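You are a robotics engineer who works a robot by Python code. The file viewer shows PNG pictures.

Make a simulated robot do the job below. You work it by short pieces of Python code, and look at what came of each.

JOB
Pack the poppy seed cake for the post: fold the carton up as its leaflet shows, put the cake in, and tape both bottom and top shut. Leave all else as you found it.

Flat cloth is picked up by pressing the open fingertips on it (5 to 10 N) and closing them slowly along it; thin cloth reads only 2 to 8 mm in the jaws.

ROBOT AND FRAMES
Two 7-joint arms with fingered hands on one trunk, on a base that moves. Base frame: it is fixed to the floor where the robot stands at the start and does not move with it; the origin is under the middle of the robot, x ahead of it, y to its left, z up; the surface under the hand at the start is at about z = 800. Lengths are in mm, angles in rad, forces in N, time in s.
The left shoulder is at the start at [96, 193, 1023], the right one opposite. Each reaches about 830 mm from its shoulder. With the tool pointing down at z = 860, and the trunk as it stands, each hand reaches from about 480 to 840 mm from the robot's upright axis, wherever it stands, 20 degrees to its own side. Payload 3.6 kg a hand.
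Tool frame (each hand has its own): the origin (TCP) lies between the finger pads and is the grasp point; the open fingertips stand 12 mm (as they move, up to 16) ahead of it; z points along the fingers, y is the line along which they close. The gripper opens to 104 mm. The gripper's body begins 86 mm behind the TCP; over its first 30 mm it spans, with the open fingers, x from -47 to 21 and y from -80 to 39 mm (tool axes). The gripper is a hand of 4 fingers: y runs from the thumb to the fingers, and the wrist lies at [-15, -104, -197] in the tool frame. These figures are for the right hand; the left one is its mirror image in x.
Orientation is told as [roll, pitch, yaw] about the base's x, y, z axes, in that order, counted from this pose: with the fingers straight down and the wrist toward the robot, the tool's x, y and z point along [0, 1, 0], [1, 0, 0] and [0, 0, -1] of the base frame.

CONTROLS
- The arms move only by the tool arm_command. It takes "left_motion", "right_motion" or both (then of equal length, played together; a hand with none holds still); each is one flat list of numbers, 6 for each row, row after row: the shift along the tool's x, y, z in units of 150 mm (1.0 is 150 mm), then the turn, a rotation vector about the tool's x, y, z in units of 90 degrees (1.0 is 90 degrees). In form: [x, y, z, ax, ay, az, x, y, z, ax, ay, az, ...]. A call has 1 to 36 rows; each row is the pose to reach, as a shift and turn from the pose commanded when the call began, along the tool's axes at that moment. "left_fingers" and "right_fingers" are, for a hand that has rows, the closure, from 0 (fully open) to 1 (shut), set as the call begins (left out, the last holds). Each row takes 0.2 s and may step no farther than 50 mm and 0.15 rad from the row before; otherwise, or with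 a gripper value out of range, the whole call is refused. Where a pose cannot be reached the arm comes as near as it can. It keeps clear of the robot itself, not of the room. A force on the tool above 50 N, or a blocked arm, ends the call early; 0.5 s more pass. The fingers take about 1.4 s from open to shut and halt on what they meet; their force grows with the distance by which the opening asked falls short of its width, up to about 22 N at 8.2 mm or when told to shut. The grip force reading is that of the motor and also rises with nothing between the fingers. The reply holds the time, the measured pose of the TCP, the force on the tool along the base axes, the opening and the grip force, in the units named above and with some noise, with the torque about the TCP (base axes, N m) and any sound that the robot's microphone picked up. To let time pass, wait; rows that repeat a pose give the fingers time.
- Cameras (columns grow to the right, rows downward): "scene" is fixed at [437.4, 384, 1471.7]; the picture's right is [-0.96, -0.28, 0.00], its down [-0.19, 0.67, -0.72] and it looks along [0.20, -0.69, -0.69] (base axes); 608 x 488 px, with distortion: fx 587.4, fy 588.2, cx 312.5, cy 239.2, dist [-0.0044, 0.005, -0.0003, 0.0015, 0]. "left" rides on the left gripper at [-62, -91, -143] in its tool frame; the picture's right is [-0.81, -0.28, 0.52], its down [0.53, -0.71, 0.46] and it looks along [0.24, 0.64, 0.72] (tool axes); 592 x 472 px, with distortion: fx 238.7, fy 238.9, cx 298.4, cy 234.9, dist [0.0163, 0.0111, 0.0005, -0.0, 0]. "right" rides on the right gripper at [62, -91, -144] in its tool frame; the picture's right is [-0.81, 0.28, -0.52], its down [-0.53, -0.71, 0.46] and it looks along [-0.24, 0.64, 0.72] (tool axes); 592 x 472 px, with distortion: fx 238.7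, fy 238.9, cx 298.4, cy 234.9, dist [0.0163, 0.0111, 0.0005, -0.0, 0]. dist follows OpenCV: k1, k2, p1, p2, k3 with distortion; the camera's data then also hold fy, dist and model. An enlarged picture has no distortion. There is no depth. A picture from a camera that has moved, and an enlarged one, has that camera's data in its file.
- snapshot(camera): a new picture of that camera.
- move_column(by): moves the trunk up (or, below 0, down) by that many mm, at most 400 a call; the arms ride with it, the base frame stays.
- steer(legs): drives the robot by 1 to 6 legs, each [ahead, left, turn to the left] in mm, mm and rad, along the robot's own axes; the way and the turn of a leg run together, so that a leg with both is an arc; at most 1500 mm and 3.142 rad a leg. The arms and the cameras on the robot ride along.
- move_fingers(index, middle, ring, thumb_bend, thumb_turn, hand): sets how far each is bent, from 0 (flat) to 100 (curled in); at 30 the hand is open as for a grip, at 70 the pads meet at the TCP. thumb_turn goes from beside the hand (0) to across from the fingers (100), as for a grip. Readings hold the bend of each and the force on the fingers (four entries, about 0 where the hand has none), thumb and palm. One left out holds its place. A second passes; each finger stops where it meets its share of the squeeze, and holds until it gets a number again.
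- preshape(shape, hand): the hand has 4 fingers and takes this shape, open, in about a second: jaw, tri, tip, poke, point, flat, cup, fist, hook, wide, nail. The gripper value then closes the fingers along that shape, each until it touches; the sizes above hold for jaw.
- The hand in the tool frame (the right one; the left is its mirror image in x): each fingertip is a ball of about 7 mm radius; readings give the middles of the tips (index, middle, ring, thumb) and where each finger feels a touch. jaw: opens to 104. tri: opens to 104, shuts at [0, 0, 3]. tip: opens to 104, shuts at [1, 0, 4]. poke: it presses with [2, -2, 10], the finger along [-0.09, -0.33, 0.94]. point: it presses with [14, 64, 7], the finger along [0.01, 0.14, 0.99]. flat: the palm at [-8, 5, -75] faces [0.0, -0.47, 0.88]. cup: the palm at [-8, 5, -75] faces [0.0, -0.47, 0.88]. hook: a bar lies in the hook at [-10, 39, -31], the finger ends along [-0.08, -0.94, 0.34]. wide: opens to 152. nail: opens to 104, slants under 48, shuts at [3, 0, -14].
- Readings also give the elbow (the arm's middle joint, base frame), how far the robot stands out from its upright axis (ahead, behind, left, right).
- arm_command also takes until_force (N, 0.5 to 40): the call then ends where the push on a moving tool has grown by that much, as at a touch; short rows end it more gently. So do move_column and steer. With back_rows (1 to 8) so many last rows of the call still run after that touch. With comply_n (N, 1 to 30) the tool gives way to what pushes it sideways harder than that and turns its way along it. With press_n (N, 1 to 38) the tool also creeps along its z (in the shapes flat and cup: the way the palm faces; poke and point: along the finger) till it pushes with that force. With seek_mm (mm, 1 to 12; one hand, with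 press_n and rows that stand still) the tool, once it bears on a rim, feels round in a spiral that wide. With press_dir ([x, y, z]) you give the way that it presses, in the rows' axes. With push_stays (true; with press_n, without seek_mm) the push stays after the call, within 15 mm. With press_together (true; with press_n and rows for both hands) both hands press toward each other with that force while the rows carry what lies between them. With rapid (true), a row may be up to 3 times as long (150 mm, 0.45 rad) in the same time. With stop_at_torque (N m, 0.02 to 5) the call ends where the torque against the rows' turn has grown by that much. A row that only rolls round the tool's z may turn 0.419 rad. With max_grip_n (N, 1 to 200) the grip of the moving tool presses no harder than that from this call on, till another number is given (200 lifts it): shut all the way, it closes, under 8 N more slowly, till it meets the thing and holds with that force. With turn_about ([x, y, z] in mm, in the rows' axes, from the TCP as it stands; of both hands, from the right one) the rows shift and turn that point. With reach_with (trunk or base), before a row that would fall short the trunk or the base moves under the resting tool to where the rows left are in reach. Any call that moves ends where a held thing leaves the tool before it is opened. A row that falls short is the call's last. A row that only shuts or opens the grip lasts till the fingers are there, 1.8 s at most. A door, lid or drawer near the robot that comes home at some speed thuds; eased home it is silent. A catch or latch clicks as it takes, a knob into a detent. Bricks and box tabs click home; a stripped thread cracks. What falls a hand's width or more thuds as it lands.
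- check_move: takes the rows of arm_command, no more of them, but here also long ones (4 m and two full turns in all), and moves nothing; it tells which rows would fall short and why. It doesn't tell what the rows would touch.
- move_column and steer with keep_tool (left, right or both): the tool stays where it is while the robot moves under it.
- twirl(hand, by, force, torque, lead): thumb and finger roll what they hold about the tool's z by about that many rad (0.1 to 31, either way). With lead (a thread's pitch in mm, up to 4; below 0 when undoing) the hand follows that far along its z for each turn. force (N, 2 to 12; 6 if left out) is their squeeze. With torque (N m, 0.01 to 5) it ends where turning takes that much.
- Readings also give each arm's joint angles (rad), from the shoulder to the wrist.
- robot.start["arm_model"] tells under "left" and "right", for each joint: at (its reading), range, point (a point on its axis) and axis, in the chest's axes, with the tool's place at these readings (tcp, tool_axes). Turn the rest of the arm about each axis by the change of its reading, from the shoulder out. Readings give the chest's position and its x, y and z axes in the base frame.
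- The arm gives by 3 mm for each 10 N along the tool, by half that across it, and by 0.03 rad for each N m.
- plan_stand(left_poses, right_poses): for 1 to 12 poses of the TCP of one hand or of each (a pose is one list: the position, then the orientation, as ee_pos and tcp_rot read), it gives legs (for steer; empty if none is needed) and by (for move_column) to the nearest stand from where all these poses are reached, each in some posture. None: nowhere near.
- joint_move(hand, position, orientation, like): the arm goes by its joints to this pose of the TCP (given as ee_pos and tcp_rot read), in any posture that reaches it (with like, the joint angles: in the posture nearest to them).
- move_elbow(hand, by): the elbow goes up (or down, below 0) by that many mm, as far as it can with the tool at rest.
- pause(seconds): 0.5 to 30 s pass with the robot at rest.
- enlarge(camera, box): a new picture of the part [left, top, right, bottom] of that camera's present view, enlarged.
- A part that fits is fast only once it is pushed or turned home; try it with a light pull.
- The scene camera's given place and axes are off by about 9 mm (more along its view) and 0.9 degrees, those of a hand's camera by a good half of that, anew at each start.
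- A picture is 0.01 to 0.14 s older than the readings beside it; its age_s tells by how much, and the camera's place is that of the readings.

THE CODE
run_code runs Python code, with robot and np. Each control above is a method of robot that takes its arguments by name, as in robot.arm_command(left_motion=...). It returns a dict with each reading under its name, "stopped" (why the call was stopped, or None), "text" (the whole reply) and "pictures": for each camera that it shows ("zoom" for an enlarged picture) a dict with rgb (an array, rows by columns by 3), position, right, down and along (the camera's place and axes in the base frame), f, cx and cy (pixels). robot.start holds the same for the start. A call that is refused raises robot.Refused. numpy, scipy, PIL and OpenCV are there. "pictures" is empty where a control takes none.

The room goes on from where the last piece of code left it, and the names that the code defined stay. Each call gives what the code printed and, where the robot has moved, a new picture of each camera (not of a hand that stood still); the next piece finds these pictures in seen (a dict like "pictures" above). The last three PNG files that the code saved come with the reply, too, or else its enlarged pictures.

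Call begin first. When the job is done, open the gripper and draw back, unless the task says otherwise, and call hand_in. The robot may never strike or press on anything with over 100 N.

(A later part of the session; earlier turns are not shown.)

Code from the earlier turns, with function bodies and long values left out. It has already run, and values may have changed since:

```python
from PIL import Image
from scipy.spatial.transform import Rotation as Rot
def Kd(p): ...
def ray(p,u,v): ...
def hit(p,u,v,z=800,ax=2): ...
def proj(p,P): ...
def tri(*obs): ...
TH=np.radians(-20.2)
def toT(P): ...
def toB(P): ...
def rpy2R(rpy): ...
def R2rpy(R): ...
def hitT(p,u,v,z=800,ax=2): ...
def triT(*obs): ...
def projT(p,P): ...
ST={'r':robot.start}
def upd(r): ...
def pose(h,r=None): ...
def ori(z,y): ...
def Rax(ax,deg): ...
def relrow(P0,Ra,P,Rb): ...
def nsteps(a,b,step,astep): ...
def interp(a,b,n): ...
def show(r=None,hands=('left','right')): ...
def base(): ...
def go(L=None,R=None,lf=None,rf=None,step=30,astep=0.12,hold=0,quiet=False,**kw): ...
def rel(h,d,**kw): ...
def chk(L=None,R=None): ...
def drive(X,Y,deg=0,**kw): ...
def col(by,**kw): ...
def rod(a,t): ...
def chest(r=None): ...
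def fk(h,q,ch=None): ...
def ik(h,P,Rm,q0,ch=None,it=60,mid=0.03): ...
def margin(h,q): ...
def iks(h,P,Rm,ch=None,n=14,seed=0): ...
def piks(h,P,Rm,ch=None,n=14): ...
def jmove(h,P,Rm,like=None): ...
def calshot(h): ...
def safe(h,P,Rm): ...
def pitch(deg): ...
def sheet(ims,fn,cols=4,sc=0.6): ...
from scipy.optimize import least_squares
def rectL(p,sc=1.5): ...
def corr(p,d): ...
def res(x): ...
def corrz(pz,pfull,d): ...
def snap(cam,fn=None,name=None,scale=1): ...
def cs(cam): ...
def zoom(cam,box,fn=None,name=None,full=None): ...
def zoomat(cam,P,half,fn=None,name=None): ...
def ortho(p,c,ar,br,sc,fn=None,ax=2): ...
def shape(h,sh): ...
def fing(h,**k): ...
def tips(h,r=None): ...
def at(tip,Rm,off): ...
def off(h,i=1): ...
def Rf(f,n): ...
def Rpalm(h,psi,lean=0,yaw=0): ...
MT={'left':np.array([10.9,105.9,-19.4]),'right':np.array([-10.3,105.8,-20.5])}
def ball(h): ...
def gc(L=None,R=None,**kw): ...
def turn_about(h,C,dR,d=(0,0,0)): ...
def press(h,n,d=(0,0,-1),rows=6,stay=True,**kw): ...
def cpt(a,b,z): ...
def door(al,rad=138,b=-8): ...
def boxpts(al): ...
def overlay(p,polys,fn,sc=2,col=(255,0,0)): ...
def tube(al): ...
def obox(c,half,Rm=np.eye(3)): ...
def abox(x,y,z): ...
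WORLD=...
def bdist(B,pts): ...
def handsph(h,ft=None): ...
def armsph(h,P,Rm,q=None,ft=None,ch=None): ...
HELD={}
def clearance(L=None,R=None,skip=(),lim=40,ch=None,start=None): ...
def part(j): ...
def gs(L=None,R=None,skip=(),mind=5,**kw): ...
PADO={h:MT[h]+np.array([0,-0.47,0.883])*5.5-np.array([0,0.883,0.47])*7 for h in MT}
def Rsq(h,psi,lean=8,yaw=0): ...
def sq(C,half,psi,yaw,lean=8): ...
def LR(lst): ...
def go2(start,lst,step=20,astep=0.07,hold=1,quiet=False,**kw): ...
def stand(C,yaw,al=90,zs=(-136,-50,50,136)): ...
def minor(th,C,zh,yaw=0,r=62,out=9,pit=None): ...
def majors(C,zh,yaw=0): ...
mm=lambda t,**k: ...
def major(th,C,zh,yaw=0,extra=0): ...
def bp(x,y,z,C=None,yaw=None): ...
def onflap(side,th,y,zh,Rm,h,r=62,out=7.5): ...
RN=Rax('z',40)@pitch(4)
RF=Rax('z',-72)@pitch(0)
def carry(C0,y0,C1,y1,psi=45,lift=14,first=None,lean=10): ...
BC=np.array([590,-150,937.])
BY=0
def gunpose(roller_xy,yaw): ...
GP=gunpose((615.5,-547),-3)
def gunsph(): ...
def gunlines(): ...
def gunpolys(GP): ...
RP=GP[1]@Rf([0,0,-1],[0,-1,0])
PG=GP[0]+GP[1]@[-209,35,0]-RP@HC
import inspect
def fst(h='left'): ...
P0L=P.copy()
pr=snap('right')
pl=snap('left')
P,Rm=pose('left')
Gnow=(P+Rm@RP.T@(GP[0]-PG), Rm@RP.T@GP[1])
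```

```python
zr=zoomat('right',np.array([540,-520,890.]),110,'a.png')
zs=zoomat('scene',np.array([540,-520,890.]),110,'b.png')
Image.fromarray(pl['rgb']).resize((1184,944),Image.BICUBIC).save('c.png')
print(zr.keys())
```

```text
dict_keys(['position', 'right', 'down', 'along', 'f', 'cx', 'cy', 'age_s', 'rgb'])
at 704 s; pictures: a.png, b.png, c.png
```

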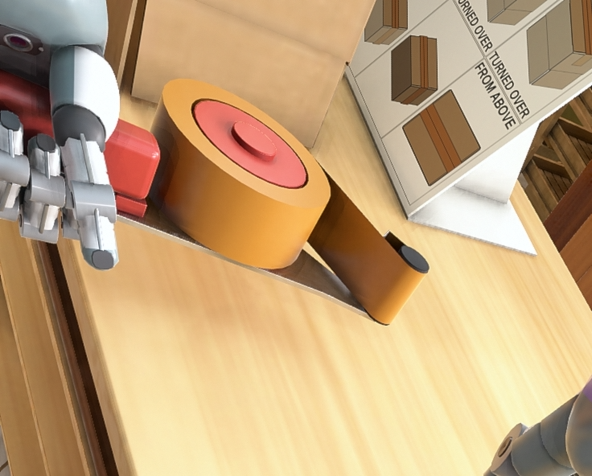

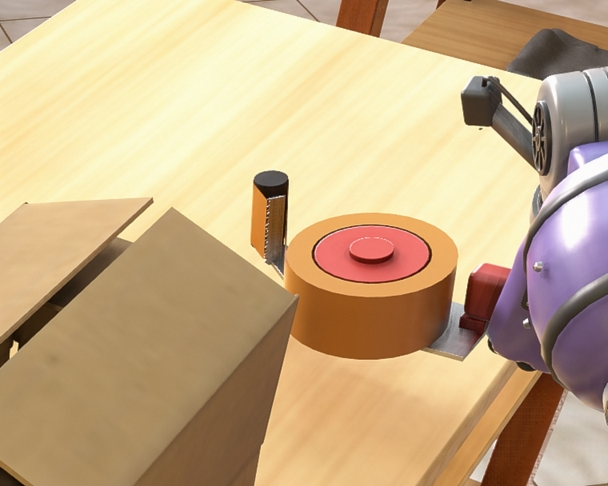

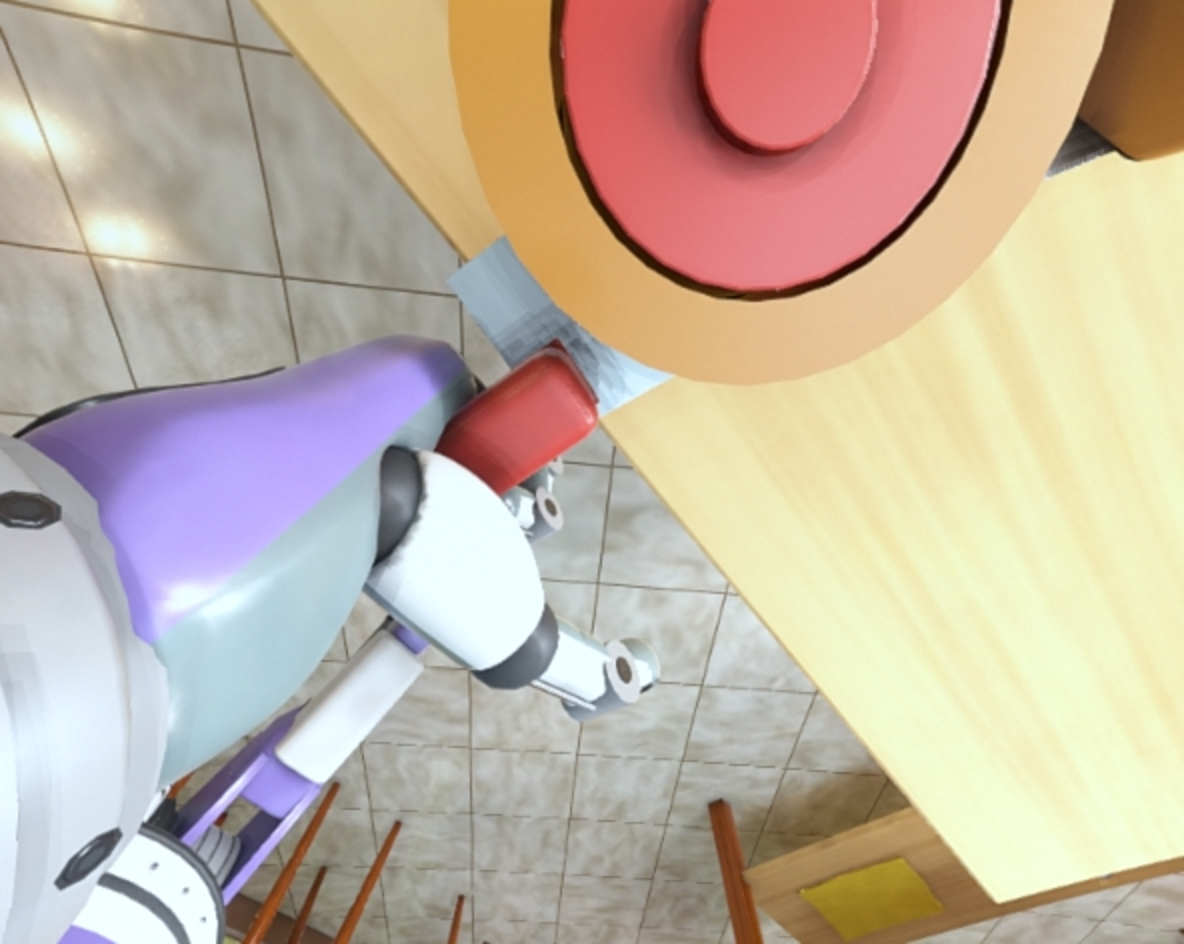

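```python
print(triT((zr,414,259),(zs,271,179)), triT((zr,254,139),(zs,371,247)))
from scipy.ndimage import map_coordinates, gaussian_filter
GM=dict(R=53.5,wt=25.,wb=-25.,rh=38.,wh=25.,rk=15.,wk=31.,rr=11.7,wr=27.,hu=-105.,hv=61.)
def circ(cu,cv,w,r,n=48):
    a=np.arange(n)*2*np.pi/n
    return np.stack([cu+r*np.cos(a),cv+r*np.sin(a),w+0*a],1),np.stack([-np.sin(a),np.cos(a),0*a],1),np.stack([np.cos(a),np.sin(a),0*a],1)
def gedges(M):
    E={}
    E['rolltop']=circ(M['hu'],M['hv'],M['wt'],M['R'])
    E['rollbot']=circ(M['hu'],M['hv'],M['wb'],M['R'])
    E['hub']=circ(M['hu'],M['hv'],M['wh'],M['rh'])
    E['knob']=circ(M['hu'],M['hv'],M['wk'],M['rk'],24)
    E['roller']=circ(0,0,M['wr'],M['rr'],24)
    return E
def gpolys(G,M=None):
    M=M or GM
    L=[np.vstack([e[0],e[0][:1]]) for e in gedges(M).values()]+[gunlines()[0]]+gunlines()[4:]
    return [G[0]+l@G[1].T for l in L]
A=triT((zr,414,259),(zs,271,179))[0]; B=triT((zr,254,139),(zs,371,247))[0]
def poseof(x,G): return (G[0]+x[:3], Rot.from_rotvec(x[3:6]/100).as_matrix()@G[1])
def f_(x):
    G=poseof(x,Gnow)
    return np.r_[G[0]+G[1]@[0,0,27]-A, G[0]+G[1]@[-105,61,31]-B, 0.3*(G[0]+G[1]@[-200,35,0]-(pose('left')[0]+pose('left')[1]@np.array([-5,-1,-72])))]
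s=least_squares(f_,np.zeros(6)); G1=poseof(s.x,Gnow); print(s.x,s.fun)
sheet([overlay(p,gpolys(G1),None,sc=1,col=(0,0,255)) for p in (zr,zs,pl,pr)],'a.png',cols=2,sc=1.5)
```

```text
(array([ 616.9, -540.9,  906.5]), [0.2, 0.2]) (array([ 517.9, -472.8,  917.3]), [0.7, 0.7])
[ -2.6  -0.5 -20.8 -12.5  15.4  -1.5] [ 0.  -0.3 -0.1 -0.4  0.6  0.1  1.1 -0.8 -0.1]
at 704 s; pictures: a.png
```

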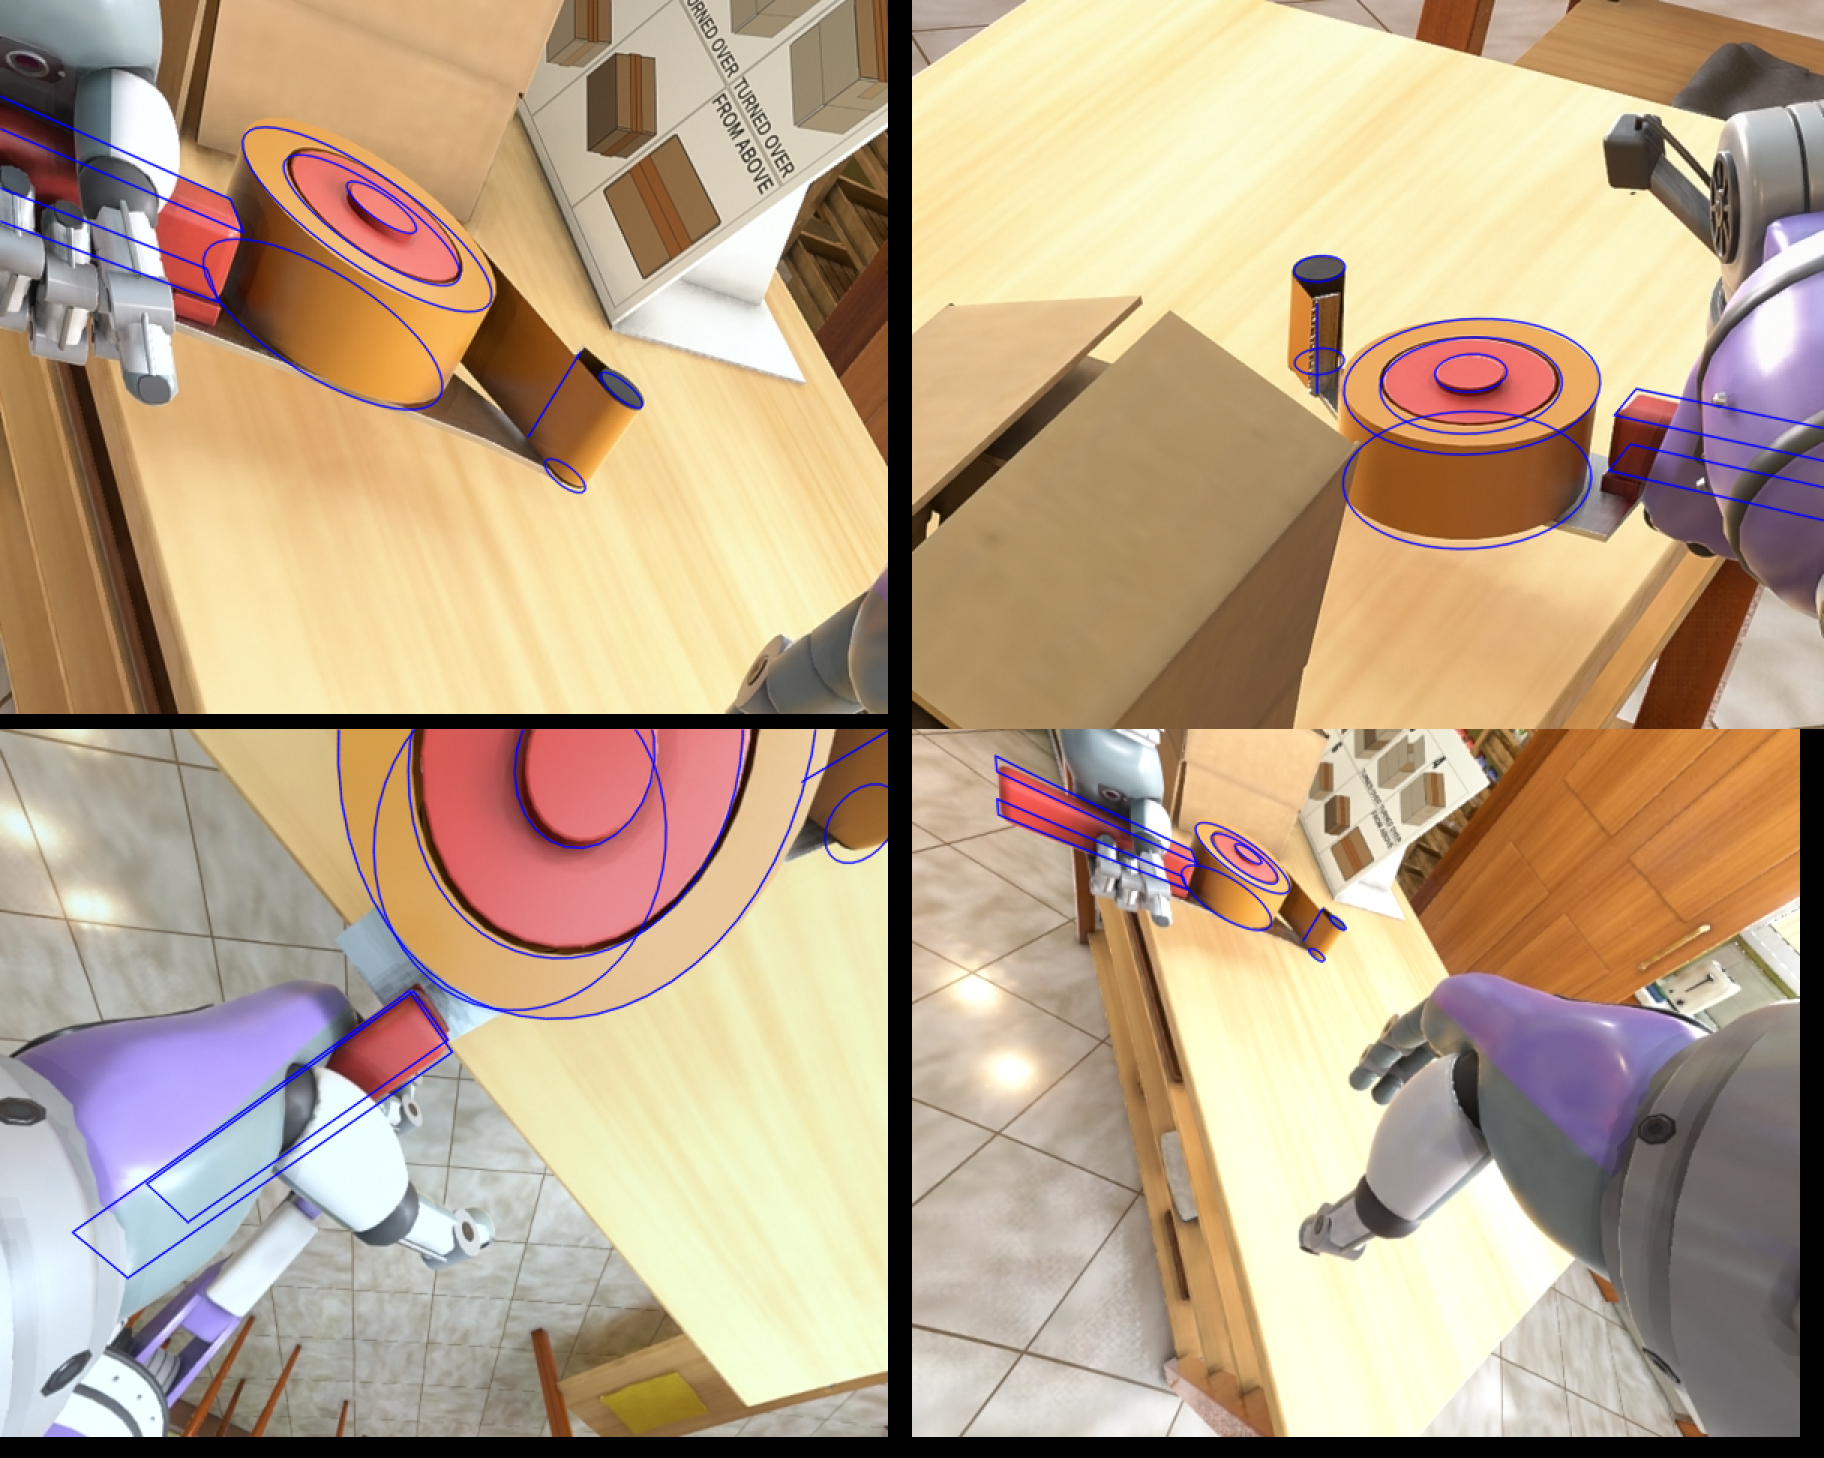

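```python
def camT(p): return toT(np.array(p['position']))
def gmeas(G,p,M,k,use=None):
    im=gaussian_filter(p['rgb'].astype(float),(0.7,0.7,0)); H,W=im.shape[:2]
    cg=G[1].T@(camT(p)-G[0]); out=[]
    for name,(pt,tg,nr_) in gedges(M).items():
        if use and name not in use: continue
        vis=np.ones(len(pt),bool)
        if name=='rollbot': vis=((cg-pt)*nr_).sum(1)/np.linalg.norm(cg-pt,axis=1)>0.15
        elif cg[2]<40: continue
        W3=G[0]+pt@G[1].T
        front=(W3-camT(p))@toT(np.array(p['along']))>30
        uv=projT(p,W3); uv2=projT(p,G[0]+(pt+0.3*tg)@G[1].T); t=uv2-uv; t/=np.linalg.norm(t,axis=1)[:,None]; n=np.stack([-t[:,1],t[:,0]],1)
        s=np.arange(-k,k+0.01,0.25)
        for i in range(len(pt)):
            if not(vis[i] and front[i]) or not(k+2<uv[i,0]<W-k-3 and k+2<uv[i,1]<H-k-3): continue
            q=uv[i]+s[:,None]*n[i]
            pr_=np.stack([map_coordinates(im[:,:,c],[q[:,1],q[:,0]],order=1) for c in range(3)],1)
            if name=='hub':
                sc=-pr_[:,0]; sc=sc-sc.min()
                if sc.max()<30: continue
            else:
                sc=np.linalg.norm(np.gradient(pr_,axis=0),axis=1)*4
                if sc.max()<5: continue
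            j=np.argmax(sc*np.exp(-0.5*(s/(1.2*k))**2))
            if j in(0,len(s)-1): continue
            out.append((name,i,q[j],n[i]))
    return out
def gfit(G,pics,free=(),ks=(9,6,4,3,3),use=None,M=None,verbose=True,prior=0.02):
    M=dict(M or GM)
    for k in ks:
        obs=[(p,gmeas(G,p,M,k,use)) for p in pics]
        def f_(x):
            Gx=poseof(x,G); Mx=dict(M)
            for j,nm in enumerate(free): Mx[nm]=M[nm]+x[6+j]
            E=gedges(Mx); res=[]
            for p,o in obs:
                if not o: continue
                pt=np.array([E[a][0][i] for a,i,_,_ in o]); W3=Gx[0]+pt@Gx[1].T; uv=projT(p,W3)
                d=((uv-np.array([c for _,_,c,_ in o]))*np.array([n for _,_,_,n in o])).sum(1)
                res.append(d)
            return np.concatenate(res+[prior*x])
        s=least_squares(f_,np.zeros(6+len(free)),loss='cauchy',f_scale=0.8)
        G=poseof(s.x,G)
        for j,nm in enumerate(free): M[nm]+=s.x[6+j]
    if verbose: print('n',[len(o) for _,o in obs],'med',round(float(np.median(abs(s.fun))),2), {k:round(M[k],1) for k in free})
    return G,M
G2,M2=gfit(G1,[zr,zs,pl],free=('R','wt','rh','wh','rk','wk','wr','hu'))
def inhand(G,h='left',hp=None):
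    P,Rm=hp or pose(h); return (Rm.T@(G[0]-P),Rm.T@G[1])
np.set_printoptions(precision=3,suppress=True); print(G2, inhand(G2)); np.set_printoptions(precision=1,suppress=True)
sheet([overlay(p,gpolys(G2,M2),None,sc=1,col=(0,0,255)) for p in (zr,zs,pl,pr)],'a.png',cols=2,sc=1.5)
```

```text
n [156, 163, 66] med 0.27 {'R': np.float64(54.0), 'wt': np.float64(23.0), 'rh': np.float64(36.9), 'wh': np.float64(23.1), 'rk': np.float64(13.9), 'wk': np.float64(27.2), 'wr': np.float64(24.6), 'hu': np.float64(-103.9)}
(array([ 614.344, -542.145,  882.937]), array([[ 0.99 ,  0.06 ,  0.124],
       [-0.069,  0.995,  0.066],
       [-0.12 , -0.074,  0.99 ]])) (array([-207.91 ,   -0.3  ,  -26.855]), array([[-0.993, -0.006, -0.119],
       [ 0.098,  0.532, -0.841],
       [ 0.068, -0.847, -0.528]]))
at 704 s; pictures: a.png
```

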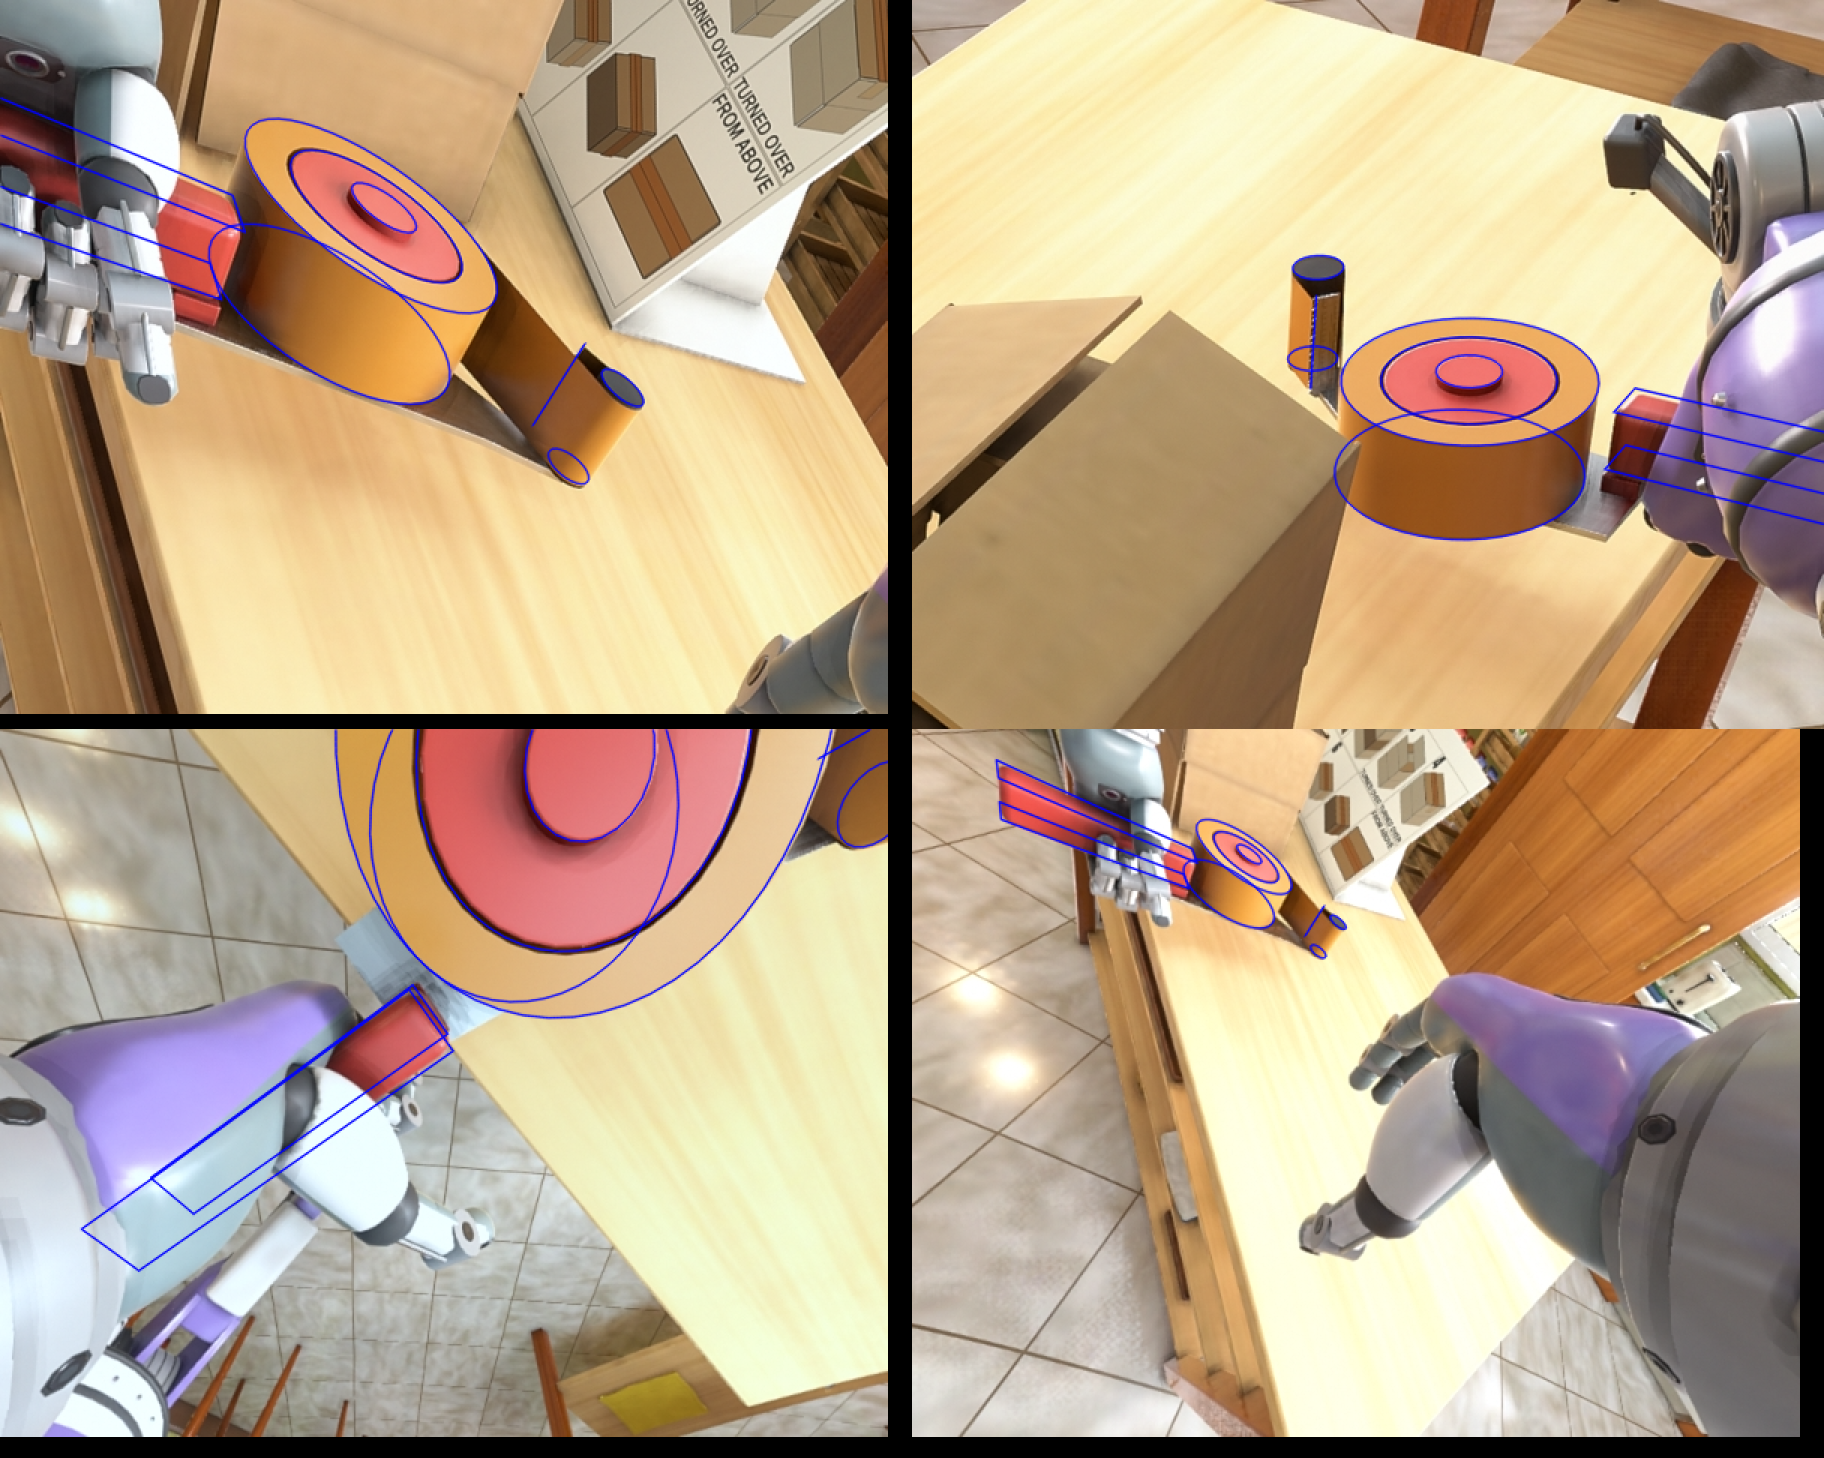

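```python
GM.update(R=54.,wt=24.,wb=-24.,rh=36.9,wh=24.1,rk=13.9,wk=28.2,wr=25.6,hu=-103.9)
G2=(G2[0]-G2[1][:,2],G2[1]); GH=inhand(G2); print(GH)
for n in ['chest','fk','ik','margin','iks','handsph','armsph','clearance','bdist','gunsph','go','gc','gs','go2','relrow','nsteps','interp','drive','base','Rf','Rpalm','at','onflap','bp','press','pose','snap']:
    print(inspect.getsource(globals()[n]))
print(MT,PADO,BC,BY,RN,RF)
```

```text
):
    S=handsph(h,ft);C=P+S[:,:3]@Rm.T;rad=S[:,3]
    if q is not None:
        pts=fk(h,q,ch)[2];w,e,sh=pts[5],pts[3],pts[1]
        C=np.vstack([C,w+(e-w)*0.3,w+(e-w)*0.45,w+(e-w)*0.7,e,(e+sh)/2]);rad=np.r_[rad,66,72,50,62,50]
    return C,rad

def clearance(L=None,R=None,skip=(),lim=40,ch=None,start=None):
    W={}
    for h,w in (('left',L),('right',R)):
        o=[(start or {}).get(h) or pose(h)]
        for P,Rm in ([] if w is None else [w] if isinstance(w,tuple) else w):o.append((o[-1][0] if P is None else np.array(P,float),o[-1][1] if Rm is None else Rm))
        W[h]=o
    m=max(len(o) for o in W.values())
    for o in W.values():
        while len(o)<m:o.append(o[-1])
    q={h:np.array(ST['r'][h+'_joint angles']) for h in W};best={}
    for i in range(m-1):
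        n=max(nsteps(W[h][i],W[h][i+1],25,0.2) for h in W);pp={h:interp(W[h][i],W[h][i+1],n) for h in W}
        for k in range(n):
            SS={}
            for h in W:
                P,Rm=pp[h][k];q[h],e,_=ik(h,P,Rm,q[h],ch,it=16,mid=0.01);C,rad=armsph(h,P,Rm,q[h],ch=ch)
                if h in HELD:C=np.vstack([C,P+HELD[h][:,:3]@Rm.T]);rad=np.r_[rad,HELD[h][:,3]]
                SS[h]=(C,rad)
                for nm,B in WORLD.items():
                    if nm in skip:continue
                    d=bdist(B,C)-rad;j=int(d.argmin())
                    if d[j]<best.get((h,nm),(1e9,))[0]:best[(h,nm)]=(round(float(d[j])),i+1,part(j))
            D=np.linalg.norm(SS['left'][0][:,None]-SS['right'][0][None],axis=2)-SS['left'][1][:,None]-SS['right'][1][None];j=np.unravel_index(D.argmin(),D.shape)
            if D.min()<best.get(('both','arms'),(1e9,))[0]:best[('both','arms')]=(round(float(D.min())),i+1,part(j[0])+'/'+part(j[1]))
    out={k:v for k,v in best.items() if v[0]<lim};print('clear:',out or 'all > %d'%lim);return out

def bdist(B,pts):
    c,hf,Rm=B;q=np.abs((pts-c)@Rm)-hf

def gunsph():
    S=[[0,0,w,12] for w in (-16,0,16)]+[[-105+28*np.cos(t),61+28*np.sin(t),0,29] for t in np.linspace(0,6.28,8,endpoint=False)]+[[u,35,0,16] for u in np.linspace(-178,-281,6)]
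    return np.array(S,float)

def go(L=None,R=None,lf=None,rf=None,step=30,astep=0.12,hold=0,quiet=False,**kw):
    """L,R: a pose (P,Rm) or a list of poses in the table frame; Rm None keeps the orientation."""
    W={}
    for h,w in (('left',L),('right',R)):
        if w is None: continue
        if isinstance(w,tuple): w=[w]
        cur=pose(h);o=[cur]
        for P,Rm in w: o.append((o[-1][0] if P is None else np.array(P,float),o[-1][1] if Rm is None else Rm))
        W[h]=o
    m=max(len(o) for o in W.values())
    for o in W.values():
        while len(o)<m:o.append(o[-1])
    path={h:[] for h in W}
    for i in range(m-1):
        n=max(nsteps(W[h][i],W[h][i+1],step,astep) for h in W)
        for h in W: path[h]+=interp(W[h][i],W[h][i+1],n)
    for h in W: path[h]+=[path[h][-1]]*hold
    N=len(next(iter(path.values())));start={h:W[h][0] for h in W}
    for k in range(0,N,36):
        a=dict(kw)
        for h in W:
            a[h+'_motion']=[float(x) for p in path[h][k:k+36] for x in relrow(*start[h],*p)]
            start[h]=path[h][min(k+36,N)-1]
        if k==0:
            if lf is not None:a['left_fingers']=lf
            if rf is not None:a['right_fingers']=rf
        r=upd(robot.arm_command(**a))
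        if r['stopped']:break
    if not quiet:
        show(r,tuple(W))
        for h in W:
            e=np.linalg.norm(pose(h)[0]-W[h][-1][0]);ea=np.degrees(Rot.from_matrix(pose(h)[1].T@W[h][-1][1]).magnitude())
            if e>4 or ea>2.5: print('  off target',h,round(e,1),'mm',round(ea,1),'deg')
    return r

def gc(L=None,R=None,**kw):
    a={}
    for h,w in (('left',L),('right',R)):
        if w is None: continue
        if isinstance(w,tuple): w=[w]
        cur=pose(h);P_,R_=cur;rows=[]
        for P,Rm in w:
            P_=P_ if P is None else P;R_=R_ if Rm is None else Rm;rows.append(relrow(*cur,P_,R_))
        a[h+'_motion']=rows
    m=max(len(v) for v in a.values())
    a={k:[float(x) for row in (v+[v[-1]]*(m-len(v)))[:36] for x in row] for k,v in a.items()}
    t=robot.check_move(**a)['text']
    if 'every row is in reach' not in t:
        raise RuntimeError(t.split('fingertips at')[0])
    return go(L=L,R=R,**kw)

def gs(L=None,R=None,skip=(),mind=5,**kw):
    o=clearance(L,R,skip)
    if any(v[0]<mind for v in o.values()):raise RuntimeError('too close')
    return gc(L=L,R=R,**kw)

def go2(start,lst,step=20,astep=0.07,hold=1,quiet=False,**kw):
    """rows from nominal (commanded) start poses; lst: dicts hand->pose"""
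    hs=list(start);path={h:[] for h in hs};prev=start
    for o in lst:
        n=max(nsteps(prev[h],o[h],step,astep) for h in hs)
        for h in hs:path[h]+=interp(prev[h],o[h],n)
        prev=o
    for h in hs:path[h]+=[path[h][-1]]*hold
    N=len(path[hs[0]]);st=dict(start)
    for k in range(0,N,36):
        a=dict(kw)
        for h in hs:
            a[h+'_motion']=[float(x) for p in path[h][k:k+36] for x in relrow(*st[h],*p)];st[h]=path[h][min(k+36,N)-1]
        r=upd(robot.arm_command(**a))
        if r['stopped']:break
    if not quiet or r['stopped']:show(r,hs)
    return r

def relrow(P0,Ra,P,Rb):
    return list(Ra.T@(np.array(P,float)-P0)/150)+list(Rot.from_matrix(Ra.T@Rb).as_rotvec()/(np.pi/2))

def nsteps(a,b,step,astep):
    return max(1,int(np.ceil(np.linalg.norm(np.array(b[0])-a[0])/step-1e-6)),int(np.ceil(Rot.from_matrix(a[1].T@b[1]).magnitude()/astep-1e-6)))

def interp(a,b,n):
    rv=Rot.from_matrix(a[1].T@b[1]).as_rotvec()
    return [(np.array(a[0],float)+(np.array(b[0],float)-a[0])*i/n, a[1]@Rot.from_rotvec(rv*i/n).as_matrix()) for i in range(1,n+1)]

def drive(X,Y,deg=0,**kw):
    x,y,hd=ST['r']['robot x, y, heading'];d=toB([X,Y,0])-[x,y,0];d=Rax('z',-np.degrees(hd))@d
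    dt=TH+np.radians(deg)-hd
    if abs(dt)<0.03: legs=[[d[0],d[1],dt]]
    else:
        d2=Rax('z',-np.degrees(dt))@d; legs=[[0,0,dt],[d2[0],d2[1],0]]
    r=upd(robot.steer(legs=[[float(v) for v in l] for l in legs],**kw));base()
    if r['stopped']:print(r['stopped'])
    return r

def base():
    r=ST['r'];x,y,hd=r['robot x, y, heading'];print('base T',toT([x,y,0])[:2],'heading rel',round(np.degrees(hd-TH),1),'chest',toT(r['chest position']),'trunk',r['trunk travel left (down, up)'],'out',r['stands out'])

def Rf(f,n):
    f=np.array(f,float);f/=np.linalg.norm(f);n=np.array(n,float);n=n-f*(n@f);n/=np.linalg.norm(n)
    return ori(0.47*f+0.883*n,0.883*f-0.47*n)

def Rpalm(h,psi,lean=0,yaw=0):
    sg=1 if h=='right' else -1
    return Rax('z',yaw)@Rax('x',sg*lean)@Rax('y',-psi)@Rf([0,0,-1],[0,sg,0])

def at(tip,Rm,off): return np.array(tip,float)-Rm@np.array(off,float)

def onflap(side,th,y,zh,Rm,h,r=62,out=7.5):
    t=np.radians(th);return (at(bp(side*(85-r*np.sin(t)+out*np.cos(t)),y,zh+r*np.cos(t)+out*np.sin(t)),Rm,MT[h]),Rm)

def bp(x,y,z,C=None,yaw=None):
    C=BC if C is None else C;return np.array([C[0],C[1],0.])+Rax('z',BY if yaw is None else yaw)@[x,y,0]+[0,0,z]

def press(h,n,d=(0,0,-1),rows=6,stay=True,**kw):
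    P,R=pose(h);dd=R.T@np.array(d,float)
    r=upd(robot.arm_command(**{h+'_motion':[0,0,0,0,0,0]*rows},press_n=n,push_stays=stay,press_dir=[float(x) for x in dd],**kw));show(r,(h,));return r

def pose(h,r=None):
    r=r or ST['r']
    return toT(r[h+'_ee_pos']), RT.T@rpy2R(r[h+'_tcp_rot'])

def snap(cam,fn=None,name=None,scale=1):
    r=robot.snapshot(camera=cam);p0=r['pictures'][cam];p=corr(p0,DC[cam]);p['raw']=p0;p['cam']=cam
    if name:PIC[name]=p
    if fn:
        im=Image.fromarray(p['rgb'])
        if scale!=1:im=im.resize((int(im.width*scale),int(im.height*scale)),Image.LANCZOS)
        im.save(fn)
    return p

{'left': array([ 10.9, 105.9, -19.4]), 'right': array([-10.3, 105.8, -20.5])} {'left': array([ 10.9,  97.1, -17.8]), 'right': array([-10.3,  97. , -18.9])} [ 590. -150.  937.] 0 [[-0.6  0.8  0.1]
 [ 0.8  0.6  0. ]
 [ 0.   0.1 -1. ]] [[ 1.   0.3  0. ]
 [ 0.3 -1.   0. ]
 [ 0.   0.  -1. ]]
at 704 s; pictures: none, as the robot has not moved
```

```python
np.set_printoptions(precision=3,suppress=True);print(GH)
print([(j['range']) for j in robot.start['arm_model']['left']['joints']] if 'joints' in robot.start['arm_model']['left'] else robot.start['arm_model']['left'])
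np.set_printoptions(precision=1,suppress=True)
```

```text
(array([-207.791,    0.541,  -26.328]), array([[-0.993, -0.006, -0.119],
       [ 0.098,  0.532, -0.841],
       [ 0.068, -0.847, -0.528]]))
{'at': [2.04587, 0.72344, -0.85312, 2.28115, 1.17007, -2.008, 1.25], 'range': [[-1.15192, 2.96706], [-0.40143, 2.56563], [-2.56563, 2.56563], [0.03491, 2.51327], [-2.86234, 2.86234], [-2.00713, 2.00713], [-3.00197, 3.00197]], 'point': [[20.0, 124.6, 0.0], [20.0, 192.6, 0.0], [82.4, 254.6, 32.1], [232.1, 382.7, 130.7], [219.5, 307.3, 189.9], [155.5, 138.9, 266.8], [208.3, 138.9, 251.4]], 'axis': [[0.0, -1.0, 0.0], [-0.4575, 0.0, 0.8892], [-0.6666, -0.6619, -0.3429], [0.7317, -0.493, -0.4708], [0.3266, 0.8598, -0.3926], [-0.2655, -0.3152, -0.9111], [-0.9601, 0.0, 0.2797]], 'slides': [False, False, False, False, False, False, False], 'tcp': [357.2, 123.9, 171.3], 'tool_axes': [[0.0, 1.0, 0.0], [0.8012, 0.0, 0.5984], [0.5984, 0.0, -0.8012]]}
at 704 s; pictures: none, as the robot has not moved
```

```python
def sethold():
    S=gunsph(); HELD['left']=np.c_[GH[0]+S[:,:3]@GH[1].T,S[:,3]]
sethold()
WORLD.pop('gunroll',None); WORLD.pop('gunhandle',None)
print(WORLD)
def gnow(): 
    P,Rm=pose('left'); return (P+Rm@GH[0],Rm@GH[1])
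CHS={}
def chrec():
    cp,cR=chest(); x,y,hd=ST['r']['robot x, y, heading']; b=toT([x,y,0]); Rz=Rax('z',np.degrees(hd-TH))
    CHS[round(cp[2])]=(Rz.T@(cp-b),Rz.T@cR); print(CHS[round(cp[2])][0],np.degrees(np.arcsin(-cR[2,0])))
chrec()
r=col(130); show(r); chrec(); fst()
```

```text
{'table': (array([ 730., -355.,  400.]), array([300., 645., 400.]), array([[1., 0., 0.],
       [0., 1., 0.],
       [0., 0., 1.]])), 'wall': (array([1267.5, 1180. , 1250. ]), array([ 732.5,  820. , 1250. ]), array([[1., 0., 0.],
       [0., 1., 0.],
       [0., 0., 1.]])), 'leaflet': (array([ 849.1, -147.4,  930. ]), array([  3., 208., 152.]), array([[ 0.9,  0.1,  0.5],
       [-0.1,  1. , -0. ],
       [-0.5,  0. ,  0.9]])), 'cake': (array([845., 186., 830.]), array([90., 36., 30.]), array([[1., 0., 0.],
       [0., 1., 0.],
       [0., 0., 1.]])), 'carton': (array([ 590., -150.,  908.]), array([ 88., 126., 108.]), array([[1., 0., 0.],
       [0., 1., 0.],
       [0., 0., 1.]]))}
[  63.1    0.3 1113.4] 32.561188914169975
base T [ -67.  -591.6] heading rel 0.5 chest [ -35.5 -591.3 1244.2] trunk [-464.0, 72.0] out [570.0, 260.0, 425.0, 506.0]
L P [ 404.7 -552.9  998.5] z [ -4. -88. -47.] y [  2.  47. -88.] F [ 0.  -0.1 -4.3] gap 53.0 g 33.6 ff [20.8, 7.0, 10.9, 0.0, 1.9, 27.1] elb [ 201. -244. 1078.]
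R P [ 429.2 -830.5 1138.4] z [  -0.    1. -100.] y [71. 70.  0.] F [-0.  -0.4  0.8] gap 74.5 g 0.0 ff [0.1, 0.0, 0.1, 0.0, 0.0, 0.0] elb [  171. -1020.  1148.]
[  31.5    0.  1244.2] 21.290700144580963
left bend [99.0, 100.0, 99.0, 36.0, 100.0] ff [20.8, 7.0, 10.9, 0.0, 1.9, 27.1] F [0.0, -0.1, -4.3] M [-0.16, 0.46, 0.02] t 706.6
   tips [[-5.6, -6.2, -56.0], [10.0, -6.4, -57.4], [25.5, -12.3, -61.2], [-2.1, -40.7, 2.7]] [('left_touch', [[-5.3, -4.4, -60.1], [9.8, -4.7, -62.3], [24.7, -10.6, -65.5], [-6.9, -19.6, -69.4]])]
at 707 s; pictures: scene, right, left
```

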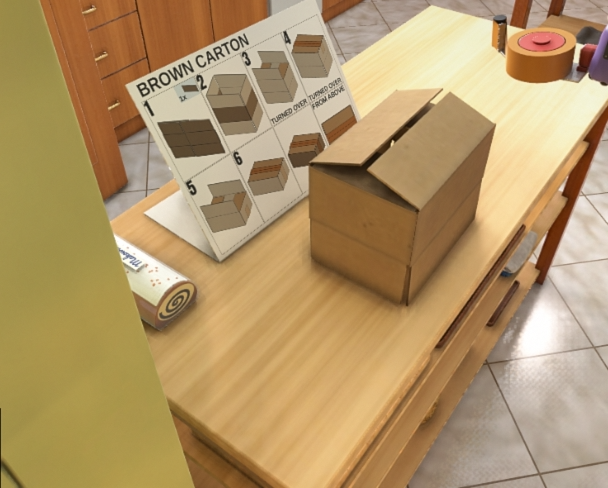

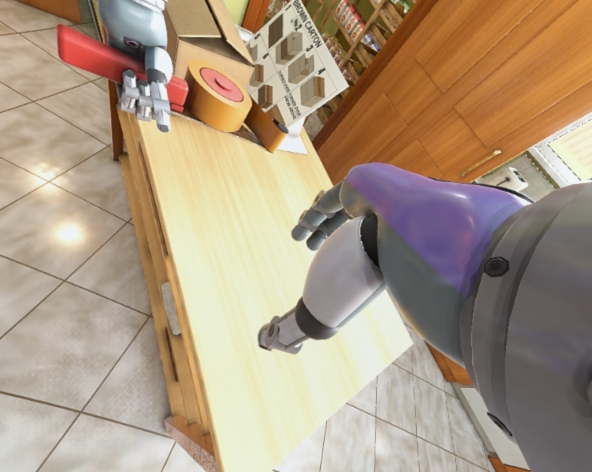

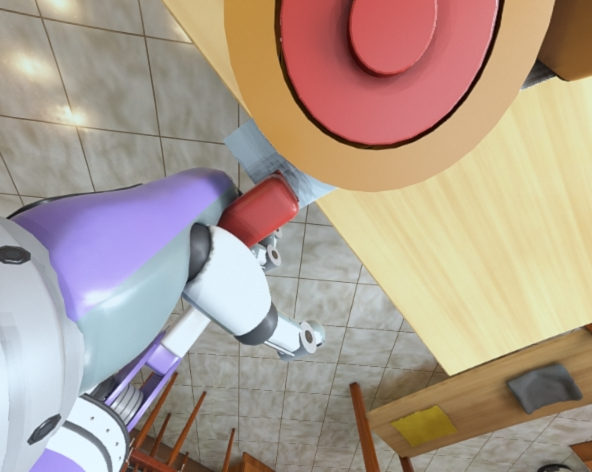

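```python
TF=dict(C=np.array([590.,-150.]),phi=0.,top=987.,hl=125.5)
def tdir(T=None):
    T=T or TF; ph=np.radians(T['phi']); d=np.array([np.sin(ph),np.cos(ph),0]); f=np.array([np.cos(ph),-np.sin(ph),0]); return d,f
def gunat(s,dz,e,x=0,T=None):
    T=T or TF; d,f=tdir(T); Z=np.array([0,0,1.]); e=np.radians(e)
    G=np.stack([-np.cos(e)*d-np.sin(e)*Z,-np.sin(e)*d+np.cos(e)*Z,-f],1)
    return np.r_[T['C'],T['top']]+s*d+dz*Z+x*f,G
def handfor(G):
    Rm=G[1]@GH[1].T; return (G[0]-Rm@GH[0],Rm)
def chat(X,Y,deg=0,z=1244):
    o,cR=CHS[z]; Rz=Rax('z',deg); return (np.array([X,Y,0.])+Rz@o,Rz@cR)
KP=[(-160,-55,90),(-137,-55,90),(-137,0,85),(-125,12,75),(-60,12,65),(0,12,55),(60,12,45),(125,12,35),(137,0,30),(137,-62,30),(137,-62,58)]
def lpath(T,ch,q0):
    q=np.array(q0);out=[]
    for k in KP:
        q,e,pts=ik('left',*handfor(gunat(*k,T=T)),q,ch,it=50); out.append((q.copy(),e,margin('left',q),pts))
    return out
# continuity from the present posture
q=np.array(ST['r']['left_joint angles']); a=pose('left'); b=handfor((np.array([470,-520,930.]),gunat(0,0,75)[1]))
for P_,R_ in interp(a,b,10):
    q,e,pts=ik('left',P_,R_,q,it=40); print(np.round(q,2).tolist(),round(e,1),np.round(pts[3]),np.round(P_+R_@GH[0]))
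qT=q.copy()
for phi in (0,25,45):
  for bx in (-120,-60,0,60):
    row=[]
    for by in (-350,-280,-210,-140,-70):
        T=dict(TF,phi=phi); o=lpath(T,chat(bx,by),qT); row.append('%5.0f/%.2f'%(max(x[1] for x in o),min(x[2] for x in o)))
    print(phi,bx,row)
```

```text
[1.72, 0.65, -1.32, 1.68, 1.57, -1.54, 2.3] 0.0 [ 241. -231. 1185.] [ 621. -578. 1029.]
[1.97, 0.55, -1.6, 1.58, 1.64, -1.56, 2.1] 0.0 [ 262. -258. 1245.] [ 617. -614. 1038.]
[2.1, 0.44, -1.74, 1.51, 1.62, -1.63, 1.91] 0.0 [ 273. -290. 1280.] [ 604. -645. 1037.]
[2.19, 0.34, -1.83, 1.47, 1.54, -1.68, 1.73] 0.0 [ 277. -318. 1303.] [ 584. -666. 1029.]
[2.24, 0.28, -1.9, 1.49, 1.43, -1.72, 1.56] 0.0 [ 279. -338. 1317.] [ 559. -675. 1013.]
[2.27, 0.24, -1.95, 1.55, 1.28, -1.74, 1.41] 0.0 [ 278. -349. 1326.] [ 532. -670.  993.]
[2.28, 0.24, -1.99, 1.65, 1.1, -1.76, 1.26] 0.0 [ 277. -350. 1329.] [ 507. -651.  973.]
[2.26, 0.28, -2.0, 1.77, 0.87, -1.78, 1.09] 0.0 [ 277. -337. 1323.] [ 486. -618.  953.]
[2.18, 0.37, -1.95, 1.9, 0.57, -1.81, 0.84] 0.0 [ 276. -308. 1299.] [ 473. -574.  938.]
[1.99, 0.53, -1.79, 2.02, 0.2, -1.76, 0.46] 0.0 [ 264. -263. 1245.] [ 470. -520.  930.]
0 -120 ['   63/0.00', '    0/0.07', '   45/0.00', '  104/0.00', '  171/0.00']
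0 -60 ['    0/0.47', '    0/0.31', '    1/0.00', '   74/0.00', '  155/0.00']
0 0 ['    0/0.26', '    0/0.25', '    0/0.15', '   78/0.00', '  127/0.00']
0 60 ['    0/0.06', '    0/0.04', '    0/0.08', '   50/0.00', '  201/0.00']
25 -120 ['  254/0.35', '  212/0.42', '  177/0.08', '  155/0.09', '  169/0.00']
25 -60 ['  167/0.00', '  120/0.35', '   75/0.00', '   65/0.00', '   64/0.00']
25 0 ['   78/0.00', '  103/0.00', '    0/0.37', '    0/0.26', '    0/0.02']
25 60 ['    0/0.14', '    0/0.18', '    0/0.16', '    0/0.20', '    0/0.02']
45 -120 ['  336/0.00', '  314/0.24', '  301/0.34', '  298/0.27', '  305/0.00']
45 -60 ['  265/0.33', '  237/0.35', '  200/0.46', '  200/0.08', '  210/0.00']
45 0 ['  194/0.11', '  155/0.00', '  132/0.34', '  115/0.35', '  110/0.32']
45 60 ['  121/0.00', '   72/0.00', '   95/0.00', '   13/0.31', '    0/0.28']
at 707 s; pictures: none, as the robot has not moved
```

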